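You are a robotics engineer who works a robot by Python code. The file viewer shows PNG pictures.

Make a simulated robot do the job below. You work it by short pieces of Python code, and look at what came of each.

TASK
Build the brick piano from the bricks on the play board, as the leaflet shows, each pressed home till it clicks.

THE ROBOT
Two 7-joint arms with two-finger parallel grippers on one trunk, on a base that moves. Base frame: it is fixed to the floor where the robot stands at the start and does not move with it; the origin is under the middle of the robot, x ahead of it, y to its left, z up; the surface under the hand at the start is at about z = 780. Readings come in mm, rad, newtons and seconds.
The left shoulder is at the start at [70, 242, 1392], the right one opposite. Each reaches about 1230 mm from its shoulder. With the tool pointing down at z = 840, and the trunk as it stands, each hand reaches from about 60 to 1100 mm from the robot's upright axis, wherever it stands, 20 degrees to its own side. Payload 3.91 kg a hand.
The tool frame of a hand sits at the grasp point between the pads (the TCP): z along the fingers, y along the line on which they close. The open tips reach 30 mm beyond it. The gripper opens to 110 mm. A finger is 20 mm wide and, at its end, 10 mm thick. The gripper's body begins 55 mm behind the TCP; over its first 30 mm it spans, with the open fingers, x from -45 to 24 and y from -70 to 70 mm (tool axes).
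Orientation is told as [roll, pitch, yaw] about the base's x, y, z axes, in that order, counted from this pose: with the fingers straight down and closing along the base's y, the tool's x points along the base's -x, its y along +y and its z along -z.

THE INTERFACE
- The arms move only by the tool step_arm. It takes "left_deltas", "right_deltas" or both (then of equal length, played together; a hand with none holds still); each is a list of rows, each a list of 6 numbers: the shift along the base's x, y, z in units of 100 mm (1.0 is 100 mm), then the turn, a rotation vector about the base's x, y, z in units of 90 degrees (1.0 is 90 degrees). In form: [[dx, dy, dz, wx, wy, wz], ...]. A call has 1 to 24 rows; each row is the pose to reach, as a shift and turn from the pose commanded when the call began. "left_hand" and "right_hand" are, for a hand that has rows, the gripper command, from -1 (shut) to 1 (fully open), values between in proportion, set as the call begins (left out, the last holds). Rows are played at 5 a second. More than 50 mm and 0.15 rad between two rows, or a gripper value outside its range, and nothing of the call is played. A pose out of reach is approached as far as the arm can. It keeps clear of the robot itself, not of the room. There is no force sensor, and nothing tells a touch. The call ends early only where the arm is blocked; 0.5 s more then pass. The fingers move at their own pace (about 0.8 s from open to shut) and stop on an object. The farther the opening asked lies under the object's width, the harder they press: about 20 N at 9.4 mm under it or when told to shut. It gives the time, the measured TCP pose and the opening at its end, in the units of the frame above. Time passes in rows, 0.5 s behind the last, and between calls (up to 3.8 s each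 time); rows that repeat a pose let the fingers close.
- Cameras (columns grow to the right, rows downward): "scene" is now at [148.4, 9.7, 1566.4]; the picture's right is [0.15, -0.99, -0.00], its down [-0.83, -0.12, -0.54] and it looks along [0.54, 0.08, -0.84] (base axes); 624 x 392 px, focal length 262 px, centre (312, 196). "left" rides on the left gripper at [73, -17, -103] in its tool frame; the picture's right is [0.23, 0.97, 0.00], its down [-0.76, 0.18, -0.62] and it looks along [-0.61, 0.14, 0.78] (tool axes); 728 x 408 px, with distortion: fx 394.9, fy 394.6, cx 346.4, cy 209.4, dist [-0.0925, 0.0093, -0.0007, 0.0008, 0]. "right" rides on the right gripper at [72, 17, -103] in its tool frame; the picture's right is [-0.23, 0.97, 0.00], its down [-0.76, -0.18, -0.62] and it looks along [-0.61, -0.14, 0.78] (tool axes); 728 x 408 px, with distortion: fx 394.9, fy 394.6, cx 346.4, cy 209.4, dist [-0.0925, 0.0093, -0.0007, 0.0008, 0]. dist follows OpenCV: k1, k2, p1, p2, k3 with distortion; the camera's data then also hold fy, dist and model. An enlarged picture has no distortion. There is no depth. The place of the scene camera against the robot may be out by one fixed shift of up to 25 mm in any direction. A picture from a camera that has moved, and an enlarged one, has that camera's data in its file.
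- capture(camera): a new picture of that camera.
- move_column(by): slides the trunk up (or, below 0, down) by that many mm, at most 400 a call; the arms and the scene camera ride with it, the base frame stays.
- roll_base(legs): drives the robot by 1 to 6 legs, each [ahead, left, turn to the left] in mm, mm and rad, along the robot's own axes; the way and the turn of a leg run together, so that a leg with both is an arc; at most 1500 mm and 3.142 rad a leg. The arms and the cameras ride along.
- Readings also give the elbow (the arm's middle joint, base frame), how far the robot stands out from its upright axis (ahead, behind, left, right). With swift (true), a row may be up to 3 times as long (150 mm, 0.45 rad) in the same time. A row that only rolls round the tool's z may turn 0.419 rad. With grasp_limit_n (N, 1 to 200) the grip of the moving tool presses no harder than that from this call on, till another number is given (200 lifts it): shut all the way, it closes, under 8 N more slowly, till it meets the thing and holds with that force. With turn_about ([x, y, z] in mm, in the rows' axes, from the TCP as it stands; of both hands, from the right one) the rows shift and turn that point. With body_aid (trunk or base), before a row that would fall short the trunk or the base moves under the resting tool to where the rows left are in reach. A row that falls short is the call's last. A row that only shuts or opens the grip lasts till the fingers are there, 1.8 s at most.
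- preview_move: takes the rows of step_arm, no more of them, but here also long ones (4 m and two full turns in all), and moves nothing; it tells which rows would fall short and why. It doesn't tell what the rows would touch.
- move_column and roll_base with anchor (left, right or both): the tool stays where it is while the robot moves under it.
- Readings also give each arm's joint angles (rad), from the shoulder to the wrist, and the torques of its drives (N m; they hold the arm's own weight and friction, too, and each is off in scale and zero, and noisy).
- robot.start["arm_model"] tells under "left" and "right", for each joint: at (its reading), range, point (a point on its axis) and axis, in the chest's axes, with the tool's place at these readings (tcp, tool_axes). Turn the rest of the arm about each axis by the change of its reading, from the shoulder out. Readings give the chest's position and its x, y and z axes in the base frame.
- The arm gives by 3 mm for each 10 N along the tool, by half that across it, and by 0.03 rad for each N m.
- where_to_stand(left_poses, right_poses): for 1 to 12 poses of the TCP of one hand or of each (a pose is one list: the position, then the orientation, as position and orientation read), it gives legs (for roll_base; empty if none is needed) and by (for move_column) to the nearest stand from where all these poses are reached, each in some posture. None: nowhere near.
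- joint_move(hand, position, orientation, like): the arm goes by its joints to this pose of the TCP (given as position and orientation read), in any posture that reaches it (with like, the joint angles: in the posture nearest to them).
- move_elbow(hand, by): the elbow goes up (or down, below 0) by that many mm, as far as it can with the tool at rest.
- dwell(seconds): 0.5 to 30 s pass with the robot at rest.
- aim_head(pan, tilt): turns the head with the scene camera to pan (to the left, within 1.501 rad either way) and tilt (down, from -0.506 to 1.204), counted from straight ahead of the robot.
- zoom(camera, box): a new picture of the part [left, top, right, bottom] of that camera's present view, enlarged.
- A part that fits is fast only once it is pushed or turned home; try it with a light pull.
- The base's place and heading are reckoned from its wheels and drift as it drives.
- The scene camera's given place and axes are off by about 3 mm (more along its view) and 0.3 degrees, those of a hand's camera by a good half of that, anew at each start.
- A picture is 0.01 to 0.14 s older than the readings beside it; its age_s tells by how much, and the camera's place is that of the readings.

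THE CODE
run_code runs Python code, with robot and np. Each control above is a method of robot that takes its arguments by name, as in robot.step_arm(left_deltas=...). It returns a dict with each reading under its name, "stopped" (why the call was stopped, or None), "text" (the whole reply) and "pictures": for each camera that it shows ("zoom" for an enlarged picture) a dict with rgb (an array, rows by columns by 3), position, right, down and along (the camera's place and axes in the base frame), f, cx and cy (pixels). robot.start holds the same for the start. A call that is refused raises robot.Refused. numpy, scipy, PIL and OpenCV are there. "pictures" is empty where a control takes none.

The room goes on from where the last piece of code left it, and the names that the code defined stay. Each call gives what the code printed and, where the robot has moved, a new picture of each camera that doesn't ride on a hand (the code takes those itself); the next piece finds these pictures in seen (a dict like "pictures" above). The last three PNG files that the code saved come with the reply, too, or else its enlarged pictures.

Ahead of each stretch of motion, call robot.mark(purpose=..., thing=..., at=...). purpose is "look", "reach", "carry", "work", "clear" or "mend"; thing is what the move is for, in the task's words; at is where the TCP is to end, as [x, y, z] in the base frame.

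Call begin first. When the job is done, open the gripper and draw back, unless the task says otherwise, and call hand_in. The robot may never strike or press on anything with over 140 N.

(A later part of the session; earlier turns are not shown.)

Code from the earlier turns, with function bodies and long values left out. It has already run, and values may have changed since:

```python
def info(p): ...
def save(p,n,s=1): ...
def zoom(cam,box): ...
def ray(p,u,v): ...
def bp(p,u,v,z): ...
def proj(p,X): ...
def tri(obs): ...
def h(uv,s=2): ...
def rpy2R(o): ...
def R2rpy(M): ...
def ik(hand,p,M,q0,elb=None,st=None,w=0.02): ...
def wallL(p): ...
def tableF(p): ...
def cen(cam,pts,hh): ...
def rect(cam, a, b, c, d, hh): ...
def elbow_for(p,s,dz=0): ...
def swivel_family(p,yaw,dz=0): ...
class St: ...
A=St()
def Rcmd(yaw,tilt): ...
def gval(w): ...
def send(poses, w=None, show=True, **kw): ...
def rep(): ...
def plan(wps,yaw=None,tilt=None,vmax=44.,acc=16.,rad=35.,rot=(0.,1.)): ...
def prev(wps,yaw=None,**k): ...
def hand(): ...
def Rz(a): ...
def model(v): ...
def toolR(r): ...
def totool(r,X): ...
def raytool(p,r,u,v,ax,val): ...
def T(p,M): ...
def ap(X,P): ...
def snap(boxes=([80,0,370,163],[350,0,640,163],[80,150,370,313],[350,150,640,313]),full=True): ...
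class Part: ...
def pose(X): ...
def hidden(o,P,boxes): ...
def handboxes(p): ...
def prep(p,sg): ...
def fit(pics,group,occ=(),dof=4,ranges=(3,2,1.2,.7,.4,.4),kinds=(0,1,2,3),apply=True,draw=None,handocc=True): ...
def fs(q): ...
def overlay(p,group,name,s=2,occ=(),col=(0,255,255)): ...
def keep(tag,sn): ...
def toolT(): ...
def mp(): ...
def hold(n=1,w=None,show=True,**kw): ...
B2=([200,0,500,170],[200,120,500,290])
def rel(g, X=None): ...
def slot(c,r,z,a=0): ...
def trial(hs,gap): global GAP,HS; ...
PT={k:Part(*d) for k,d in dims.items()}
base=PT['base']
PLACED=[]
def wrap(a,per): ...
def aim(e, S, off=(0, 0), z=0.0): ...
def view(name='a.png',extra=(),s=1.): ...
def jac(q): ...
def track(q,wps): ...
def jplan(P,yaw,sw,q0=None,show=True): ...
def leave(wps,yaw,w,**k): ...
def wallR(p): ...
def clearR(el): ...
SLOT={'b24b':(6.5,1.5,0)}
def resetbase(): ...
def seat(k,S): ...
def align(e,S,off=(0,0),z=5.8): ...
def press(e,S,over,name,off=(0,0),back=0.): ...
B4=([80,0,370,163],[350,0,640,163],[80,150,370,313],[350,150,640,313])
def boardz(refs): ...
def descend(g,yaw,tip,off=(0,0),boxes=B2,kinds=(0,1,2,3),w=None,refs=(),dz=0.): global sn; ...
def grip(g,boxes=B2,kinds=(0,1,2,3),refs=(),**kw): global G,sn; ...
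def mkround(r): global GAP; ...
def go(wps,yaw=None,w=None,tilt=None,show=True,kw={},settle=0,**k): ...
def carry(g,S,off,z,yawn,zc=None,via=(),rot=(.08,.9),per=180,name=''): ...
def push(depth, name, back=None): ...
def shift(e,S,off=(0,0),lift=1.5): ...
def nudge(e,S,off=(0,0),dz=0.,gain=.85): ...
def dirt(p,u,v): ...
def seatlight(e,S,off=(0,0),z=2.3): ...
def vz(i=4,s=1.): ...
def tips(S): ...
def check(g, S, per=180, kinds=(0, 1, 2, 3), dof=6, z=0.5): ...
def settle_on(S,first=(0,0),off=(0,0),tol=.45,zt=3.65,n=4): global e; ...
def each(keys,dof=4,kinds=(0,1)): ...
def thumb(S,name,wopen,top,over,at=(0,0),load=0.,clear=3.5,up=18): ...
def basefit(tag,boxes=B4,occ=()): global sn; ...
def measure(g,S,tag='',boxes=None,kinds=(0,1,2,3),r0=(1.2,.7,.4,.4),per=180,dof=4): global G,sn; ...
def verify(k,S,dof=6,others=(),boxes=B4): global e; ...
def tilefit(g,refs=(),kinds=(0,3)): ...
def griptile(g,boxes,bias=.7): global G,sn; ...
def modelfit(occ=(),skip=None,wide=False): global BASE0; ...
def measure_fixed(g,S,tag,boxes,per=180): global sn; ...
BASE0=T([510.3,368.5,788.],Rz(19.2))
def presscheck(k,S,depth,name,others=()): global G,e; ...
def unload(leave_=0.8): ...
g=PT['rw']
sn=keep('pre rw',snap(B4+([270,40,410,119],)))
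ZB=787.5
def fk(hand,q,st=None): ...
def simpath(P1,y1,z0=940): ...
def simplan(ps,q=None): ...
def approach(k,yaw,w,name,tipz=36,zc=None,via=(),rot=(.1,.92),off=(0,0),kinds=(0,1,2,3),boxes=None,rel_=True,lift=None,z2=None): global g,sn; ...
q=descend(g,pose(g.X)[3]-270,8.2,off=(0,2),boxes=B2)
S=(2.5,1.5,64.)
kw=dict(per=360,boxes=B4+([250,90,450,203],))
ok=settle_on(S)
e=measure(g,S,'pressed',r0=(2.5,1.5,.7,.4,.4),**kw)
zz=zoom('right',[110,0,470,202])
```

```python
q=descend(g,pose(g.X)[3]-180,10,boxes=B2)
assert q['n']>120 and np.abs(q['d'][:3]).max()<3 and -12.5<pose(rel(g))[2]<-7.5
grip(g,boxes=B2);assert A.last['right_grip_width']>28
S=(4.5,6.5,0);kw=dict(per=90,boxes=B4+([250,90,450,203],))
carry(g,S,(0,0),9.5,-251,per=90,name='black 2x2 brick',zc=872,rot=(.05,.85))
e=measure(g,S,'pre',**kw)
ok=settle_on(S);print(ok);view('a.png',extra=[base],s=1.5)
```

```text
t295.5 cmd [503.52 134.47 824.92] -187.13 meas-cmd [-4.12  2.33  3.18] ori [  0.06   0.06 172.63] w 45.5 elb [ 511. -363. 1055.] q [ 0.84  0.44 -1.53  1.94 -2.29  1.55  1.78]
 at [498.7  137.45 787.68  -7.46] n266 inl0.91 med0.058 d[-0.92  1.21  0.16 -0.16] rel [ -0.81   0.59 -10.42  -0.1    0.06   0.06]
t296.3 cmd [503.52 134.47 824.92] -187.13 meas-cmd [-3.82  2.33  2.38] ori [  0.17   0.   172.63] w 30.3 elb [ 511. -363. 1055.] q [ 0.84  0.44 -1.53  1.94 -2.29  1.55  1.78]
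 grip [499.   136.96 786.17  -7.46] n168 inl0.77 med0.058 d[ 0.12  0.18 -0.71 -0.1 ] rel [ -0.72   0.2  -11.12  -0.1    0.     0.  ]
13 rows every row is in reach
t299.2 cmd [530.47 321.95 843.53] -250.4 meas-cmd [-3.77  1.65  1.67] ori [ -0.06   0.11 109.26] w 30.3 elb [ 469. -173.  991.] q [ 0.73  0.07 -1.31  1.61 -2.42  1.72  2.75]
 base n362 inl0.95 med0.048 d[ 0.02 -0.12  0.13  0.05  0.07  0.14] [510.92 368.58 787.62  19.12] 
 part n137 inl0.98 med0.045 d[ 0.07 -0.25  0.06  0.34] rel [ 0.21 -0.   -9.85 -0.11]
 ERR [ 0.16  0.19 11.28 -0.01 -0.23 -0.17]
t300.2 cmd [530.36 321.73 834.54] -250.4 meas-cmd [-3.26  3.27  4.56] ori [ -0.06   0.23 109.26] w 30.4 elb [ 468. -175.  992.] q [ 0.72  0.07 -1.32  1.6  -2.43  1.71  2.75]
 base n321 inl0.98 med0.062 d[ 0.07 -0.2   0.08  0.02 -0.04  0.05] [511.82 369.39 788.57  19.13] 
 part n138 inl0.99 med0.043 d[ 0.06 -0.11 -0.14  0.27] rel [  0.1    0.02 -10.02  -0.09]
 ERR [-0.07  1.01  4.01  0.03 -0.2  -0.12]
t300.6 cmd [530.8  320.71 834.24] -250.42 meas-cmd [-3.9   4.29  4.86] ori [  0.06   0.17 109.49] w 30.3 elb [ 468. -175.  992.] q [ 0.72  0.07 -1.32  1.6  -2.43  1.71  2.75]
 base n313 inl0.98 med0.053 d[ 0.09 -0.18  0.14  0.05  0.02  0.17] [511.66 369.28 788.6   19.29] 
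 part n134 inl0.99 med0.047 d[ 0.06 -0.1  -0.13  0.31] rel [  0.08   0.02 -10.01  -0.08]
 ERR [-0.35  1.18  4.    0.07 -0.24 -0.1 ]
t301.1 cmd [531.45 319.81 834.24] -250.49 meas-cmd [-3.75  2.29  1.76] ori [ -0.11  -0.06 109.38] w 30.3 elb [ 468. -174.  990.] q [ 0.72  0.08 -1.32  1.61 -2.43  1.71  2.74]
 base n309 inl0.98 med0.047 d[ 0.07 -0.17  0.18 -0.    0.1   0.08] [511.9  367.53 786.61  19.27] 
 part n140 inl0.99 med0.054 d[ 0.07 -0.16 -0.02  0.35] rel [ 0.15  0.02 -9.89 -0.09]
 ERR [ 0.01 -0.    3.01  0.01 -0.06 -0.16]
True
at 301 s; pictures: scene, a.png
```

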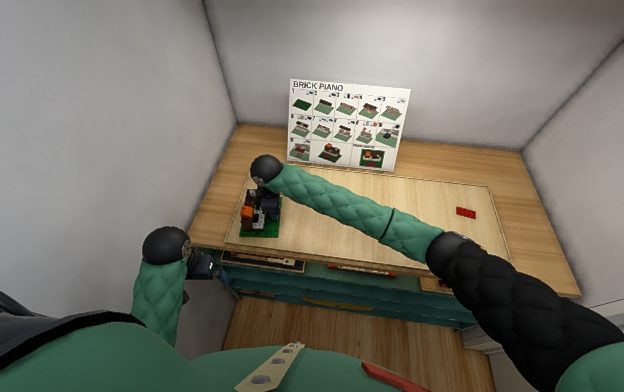

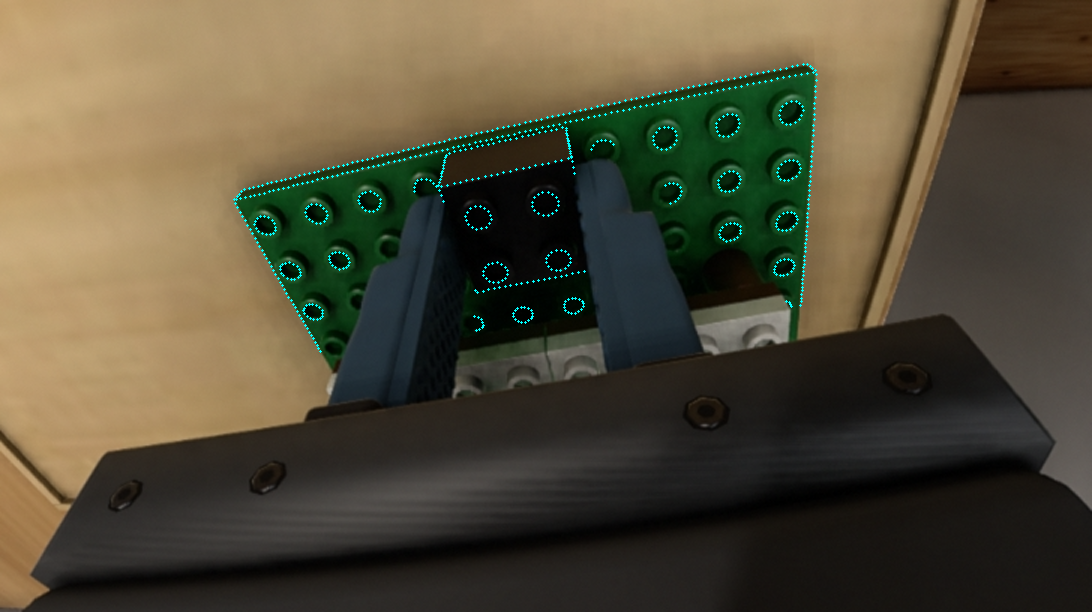

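```python
push(10.3,'black 2x2 brick',back=3.5)
e=measure(g,S,'pressed',r0=(2.5,1.5,.7,.4,.4),**kw);print('tips',tips(S))
assert abs(e[2])<.7
seat('k22',S);view()
simplan(plan([[A.p[0],A.p[1],885],[775,-288,885],[775,-288,848]],-179,rot=(.3,.95),rad=28))
```

```text
t302.5 cmd [531.45 319.81 830.74] -250.49 meas-cmd [-3.85  2.69  3.46] ori [  0.    -0.17 109.38] w 30.3 elb [ 468. -173.  986.] q [ 0.72  0.08 -1.32  1.6  -2.43  1.7   2.74]
 base n305 inl0.99 med0.046 d[ 0.03 -0.09  0.14  0.03  0.08  0.11] [511.7  367.86 787.94  19.19] 
 part n137 inl1.00 med0.042 d[ 0.07 -0.2  -0.02  0.36] rel [ 0.12  0.01 -9.9  -0.15]
 ERR [ 0.09  0.04 -0.08  0.01  0.06 -0.08]
tips [0.06 0.15 9.82]
19 min clear 130 end elbow [ 417. -613. 1187.] [ 0.84  0.99 -1.25  1.66 -1.98  1.31  0.8 ]
at 303 s; pictures: scene, a.png
```

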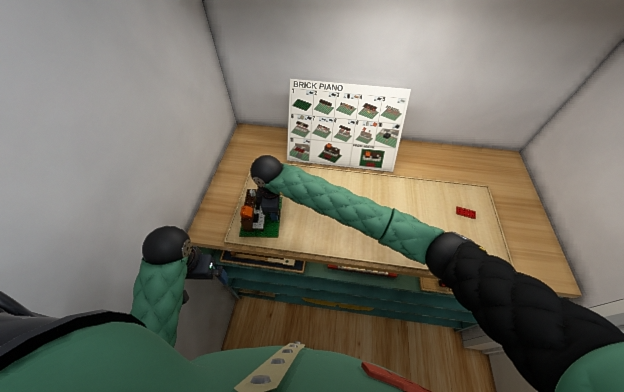

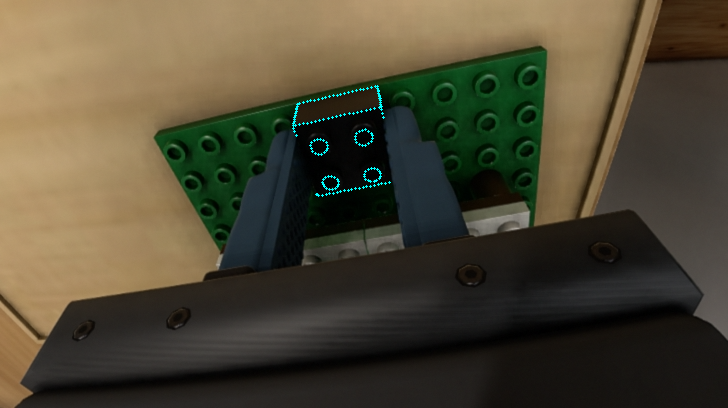

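```python
robot.mark(purpose='reach',thing='red 2x4 plate',at=[773,-287,820])
leave([[A.p[0],A.p[1],880],[650,20,880]],-215,78,rot=(.3,1.))
if A.last['right_elbow'][2]>1010:
    r=robot.move_elbow(hand='right',by=float(975-A.last['right_elbow'][2]));A.last=r;rep()
PT['red'].set(773,-287.5,ZB,91)
simplan(plan([[775,-288,880],[775,-288,848]],-179,rot=(0,.9),rad=28))
```

```text
t306.7 cmd [650.  20. 880.] -215.0 meas-cmd [-4.4  2.5  3.2] ori [  0.    -0.17 144.56] w 77.8 elb [ 496. -458. 1086.] q [ 0.83  0.62 -1.27  1.89 -2.19  1.59  1.96]
t308.0 cmd [650.  20. 880.] -215.0 meas-cmd [-4.8  2.6  3.7] ori [ -0.06  -0.17 145.02] w 77.8 elb [ 409. -414.  985.] q [ 0.54  0.49 -0.89  1.89 -2.4   1.81  1.74]
11 min clear 179 end elbow [ 377. -593. 1104.] [ 0.56  0.9  -0.84  1.67 -2.14  1.49  0.71]
at 308 s; pictures: scene
```

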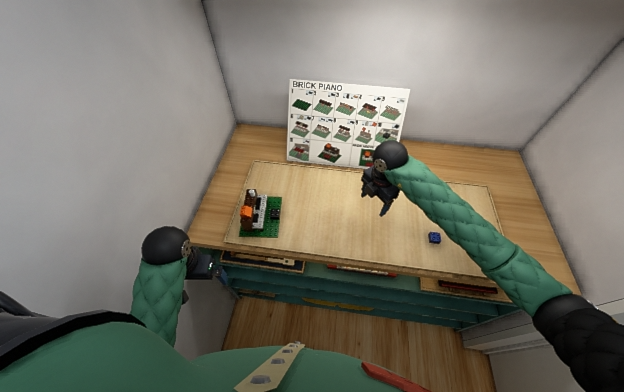

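```python
approach('red',-179,78,'red 2x4 plate',tipz=30,zc=A.p[2]-.01,rel_=False,rot=(0,.9))
q=descend(g,pose(g.X)[3]-270,2.8,boxes=B4)
assert q['n']>150 and np.abs(q['d'][:3]).max()<3 and -4.4<pose(rel(g))[2]<-.6
grip(g,boxes=B4);assert A.last['right_grip_width']>60
S=(4.5,6.5,19.2);kw=dict()
carry(g,S,(0,0),9.5,-251,name='red 2x4 plate',zc=880,rot=(.05,.8))
e=measure(g,S,'pre',**kw)
ok=settle_on(S);print(ok);view('b.png',extra=[base],s=1.5)
```

```text
11 rows every row is in reach
t310.7 cmd [ 775.5 -288.5  846. ] -179.0 meas-cmd [-3.8  2.3  3. ] ori [   0.11   -0.06 -179.11] w 77.8 elb [ 388. -604. 1118.] q [ 0.6   0.93 -0.91  1.69 -2.11  1.46  0.74]
 pre [ 774.   -285.55  787.49   90.83] n314 inl0.84 med0.068 d[ 1.    1.95 -0.01 -0.17]
t312.4 cmd [ 777.8  -287.85  817.29] -179.06 meas-cmd [-3.9   2.15  1.71] ori [   0.11   -0.06 -179.11] w 77.8 elb [ 386. -596. 1106.] q [ 0.59  0.9  -0.92  1.64 -2.14  1.42  0.73]
 at [ 772.7  -286.15  786.23   90.83] n298 inl0.90 med0.060 d[-1.3  -0.6  -1.27 -0.01] rel [-1.18 -0.36 -2.78 89.93  0.11 -0.06]
t313.5 cmd [ 777.8  -287.85  817.29] -179.06 meas-cmd [-3.7   2.35  1.91] ori [   0.11   -0.17 -179.11] w 63.1 elb [ 386. -596. 1106.] q [ 0.59  0.9  -0.92  1.64 -2.13  1.43  0.73]
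 grip [ 772.35 -285.45  786.27   90.55] n272 inl0.92 med0.062 d[-0.48  0.14 -0.16 -0.35] rel [-1.65  0.14 -2.94 89.65  0.    0.  ]
20 rows every row is in reach
t318.8 cmd [531.28 319.96 854.53] -250.39 meas-cmd [-2.18 -0.06  2.17] ori [  0.06  -0.11 109.55] w 63.1 elb [ 456. -171.  980.] q [ 0.69  0.07 -1.25  1.63 -2.46  1.77  2.71]
 base n265 inl0.94 med0.059 d[-0.01 -0.29  0.11  0.15 -0.09  0.19] [512.17 366.9  787.26  19.1 ] 
 part n148 inl1.00 med0.051 d[ 0.03 -0.03 -0.22 -0.  ] rel [-1.16  0.06 -2.45 89.73]
 ERR [ 0.47 -0.47 11.26  0.03  0.14 -0.15]
t319.9 cmd [530.65 320.24 845.58] -250.42 meas-cmd [-4.05  1.06  2.92] ori [  0.06  -0.11 109.55] w 63.1 elb [ 453. -171.  978.] q [ 0.68  0.07 -1.25  1.62 -2.47  1.76  2.71]
 base n217 inl0.94 med0.037 d[ 0.01 -0.28  0.25  0.13  0.02  0.24] [511.11 367.61 786.57  19.15] 
 part n150 inl1.00 med0.050 d[ 0.04 -0.07 -0.16 -0.01] rel [-1.14  0.06 -2.42 89.7 ]
 ERR [-0.68  0.69  3.74 -0.02  0.02 -0.16]
t320.4 cmd [531.6  319.77 845.27] -250.39 meas-cmd [-3.9   0.83  3.93] ori [  0.06  -0.11 109.55] w 63.1 elb [ 453. -171.  978.] q [ 0.68  0.07 -1.25  1.62 -2.47  1.76  2.7 ]
 base n209 inl0.97 med0.043 d[ 0.11 -0.28  0.22  0.03  0.03  0.15] [511.27 367.22 788.08  19.21] 
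 part n148 inl1.00 med0.051 d[ 0.04 -0.06 -0.19  0.01] rel [-1.13  0.06 -2.42 89.72]
 ERR [ 0.1   0.1   2.95  0.04  0.04 -0.08]
True
at 320 s; pictures: scene, a.png, b.png
```

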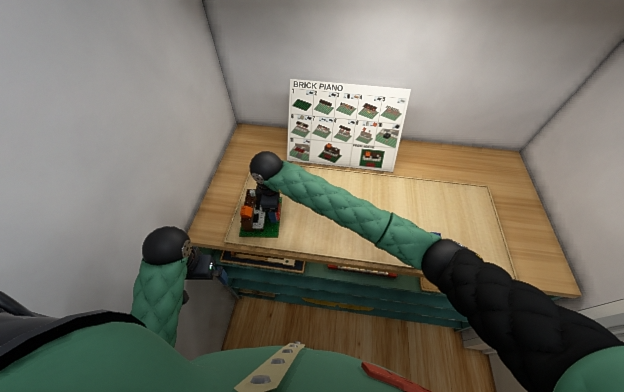

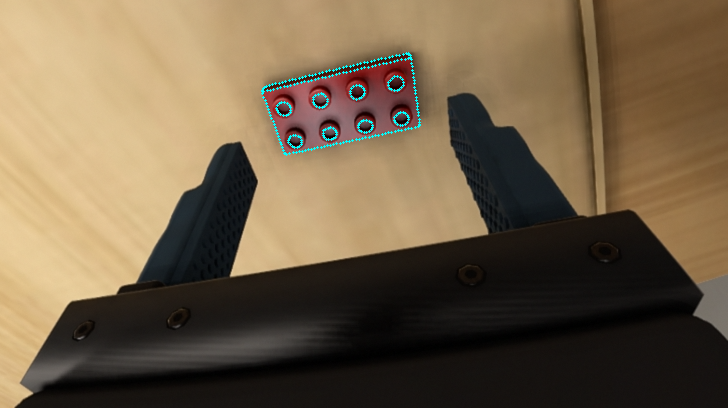

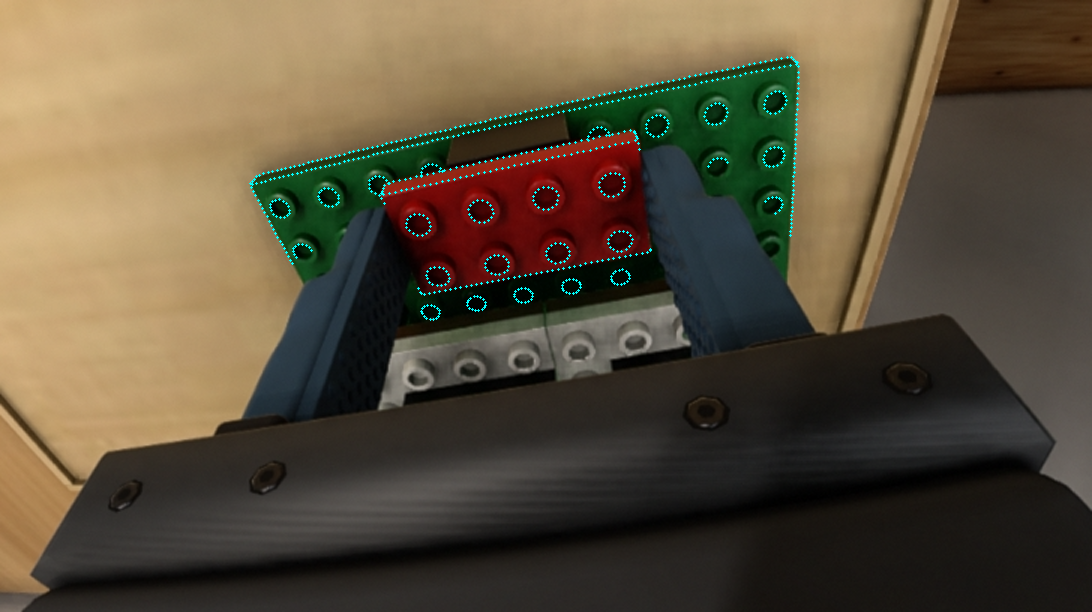

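```python
push(9.3,'red 2x4 plate',back=3.5)
e=verify('red',S);print('tips',tips(S))
Xb=base.X.copy();seat('red',S);base.X=Xb
for k in PLACED: PT[k].X=slot(*SLOT[k])
each(['red'],kinds=(1,));view()
```

```text
t321.7 cmd [531.6  319.77 841.77] -250.39 meas-cmd [-3.4   2.13  4.43] ori [ -0.06  -0.17 109.55] w 63.1 elb [ 451. -172.  975.] q [ 0.68  0.07 -1.26  1.62 -2.47  1.75  2.7 ]
 base n188 inl0.95 med0.046 d[-0.06 -0.77  0.75  0.08  0.1   0.15] [512.   369.08 787.87  19.16] (searched)
 VERIFY red n147 inl1.00 med0.051 d[ 0.05 -0.06 -0.16 -0.01 -0.05 -0.04] ERR [ 0.07  0.09 -0.27  0.06 -0.06 -0.02]
tips [ 0.03 -1.02  2.09]
   red n 149 inl 1.0 [ 0.06  0.1  -0.25  0.06 -0.    0.  ]
at 322 s; pictures: scene, a.png
```

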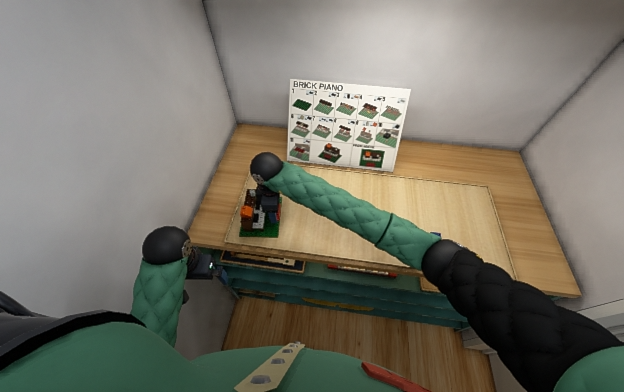

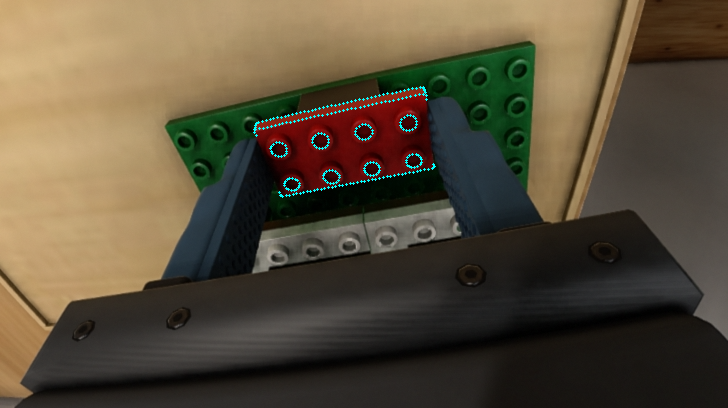

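```python
resetbase();P=ap(BASE0,[0,-105,0]);P[2]=950
robot.mark(purpose='clear',thing='brick piano',at=[float(x) for x in P])
leave([[A.p[0],A.p[1],885],P],-250.5,110)
BF=([180,90,370,197],[340,90,530,197],[180,180,370,287],[340,180,530,287])
sn=keep('final',snap(BF));modelfit()
each([k for k in PLACED if len(PT[k].studs)>=2 and k not in('b24b','b24d','p44a','p44b','b23a','b23b','tan')],kinds=(1,))
zf=snap(([210,110,510,279],),False)[0];save(zf,'a.png',2);overlay(zf,[base]+[PT[k] for k in PLACED],'b.png',2)
zs_=zoom('scene',[222,184,312,241]);save(zs_,'c.png',2)
```

```text
t324.3 cmd [546.15 268.95 950.  ] -250.5 meas-cmd [-3.85  2.35  3.2 ] ori [  0.     0.06 109.43] w 110.0 elb [ 487. -209. 1009.] q [ 0.75  0.14 -1.19  1.81 -2.35  1.9   2.76]
 base n846 inl0.97 med0.061 d[ 0.02 -0.24  0.16  0.04 -0.01  0.1 ] [511.76 368.49 788.16  19.35] 
   w24a n 103 inl 1.0 [ 0.05  0.29 -0.38  0.02 -0.    0.  ]
   w24b n 130 inl 1.0 [-0.01  0.43 -0.59  0.   -0.    0.  ]
   b24a unseen
   b24c unseen
   slope unseen
   k22 unseen
   red n 155 inl 1.0 [ 0.03  0.04 -0.1   0.1  -0.    0.  ]
at 324 s; pictures: scene, a.png, b.png, c.png
```

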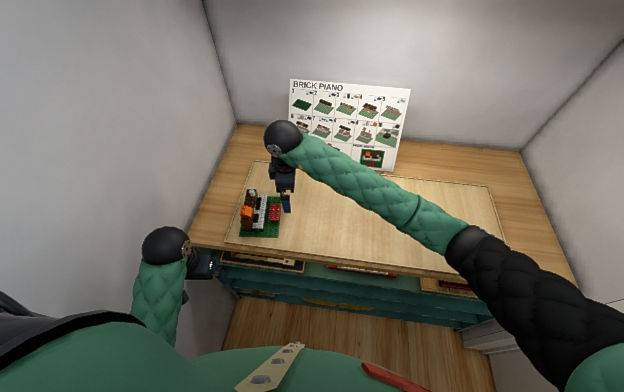

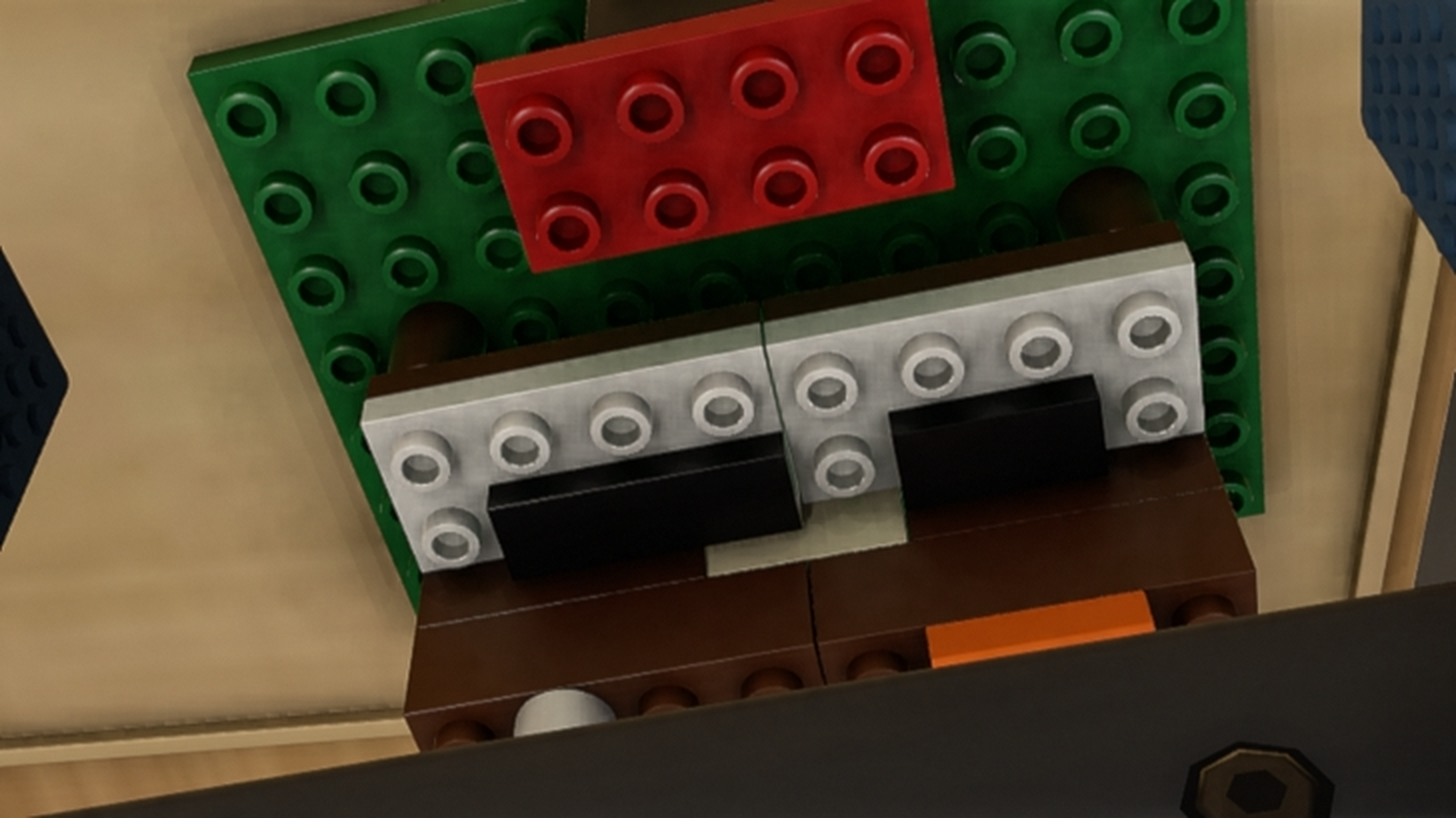

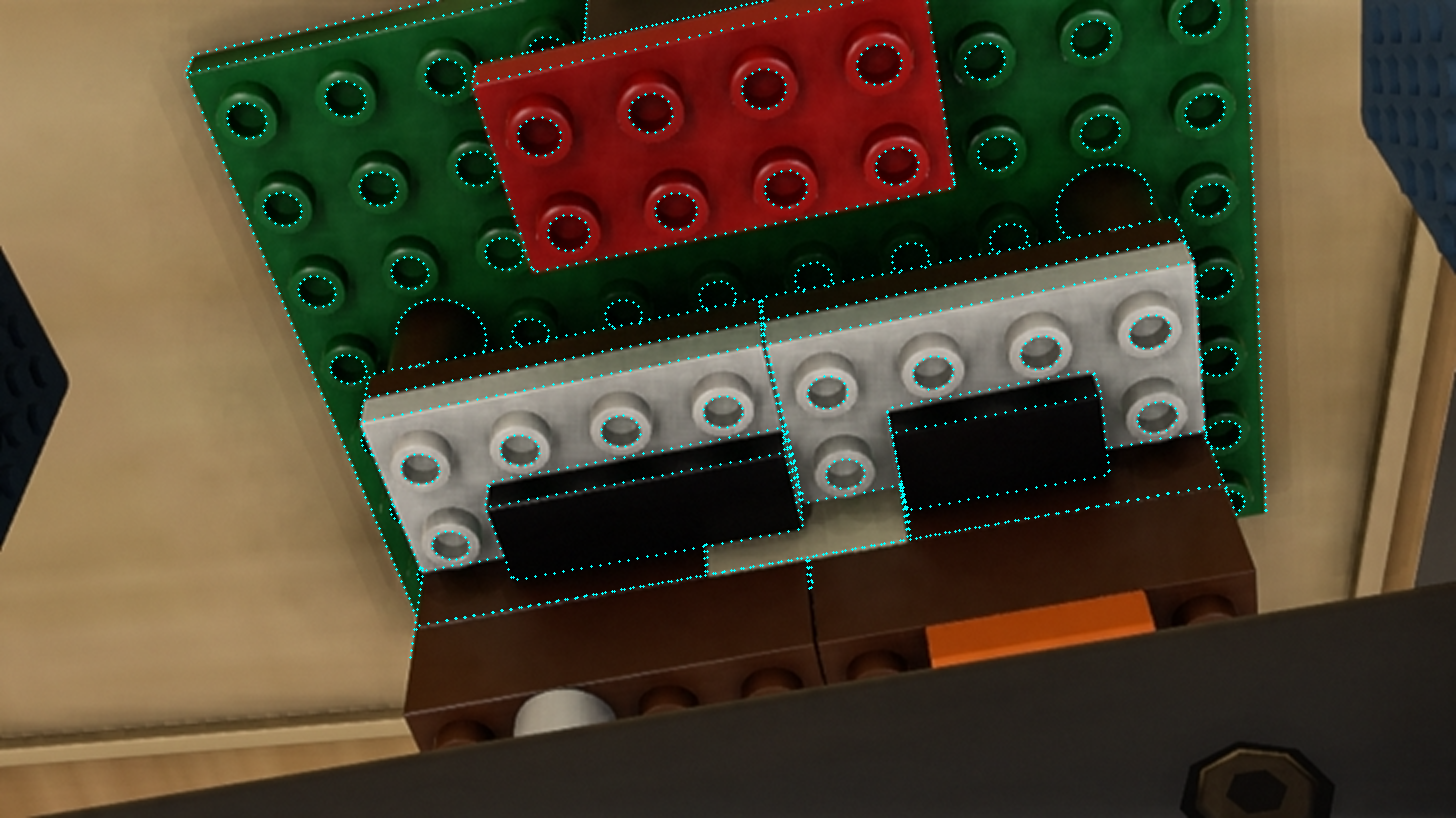

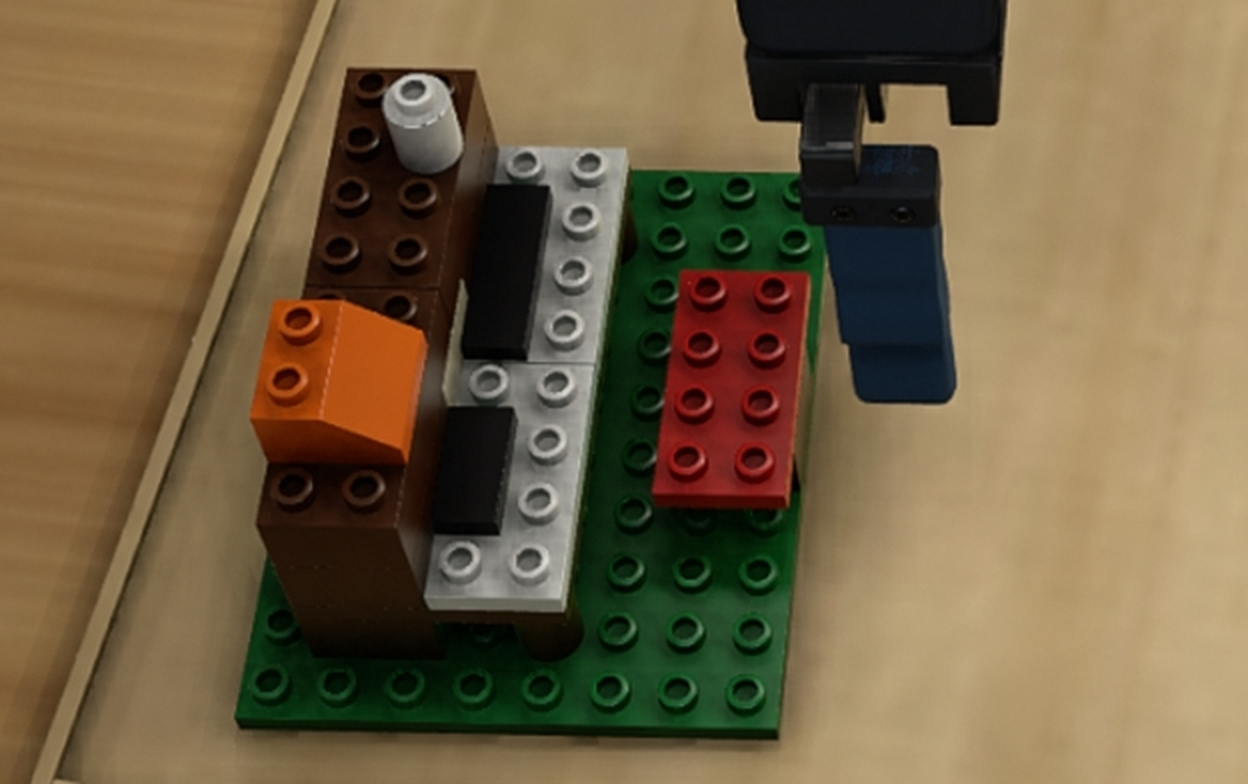

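Request:
hand_in()

```text
Handed in.
```

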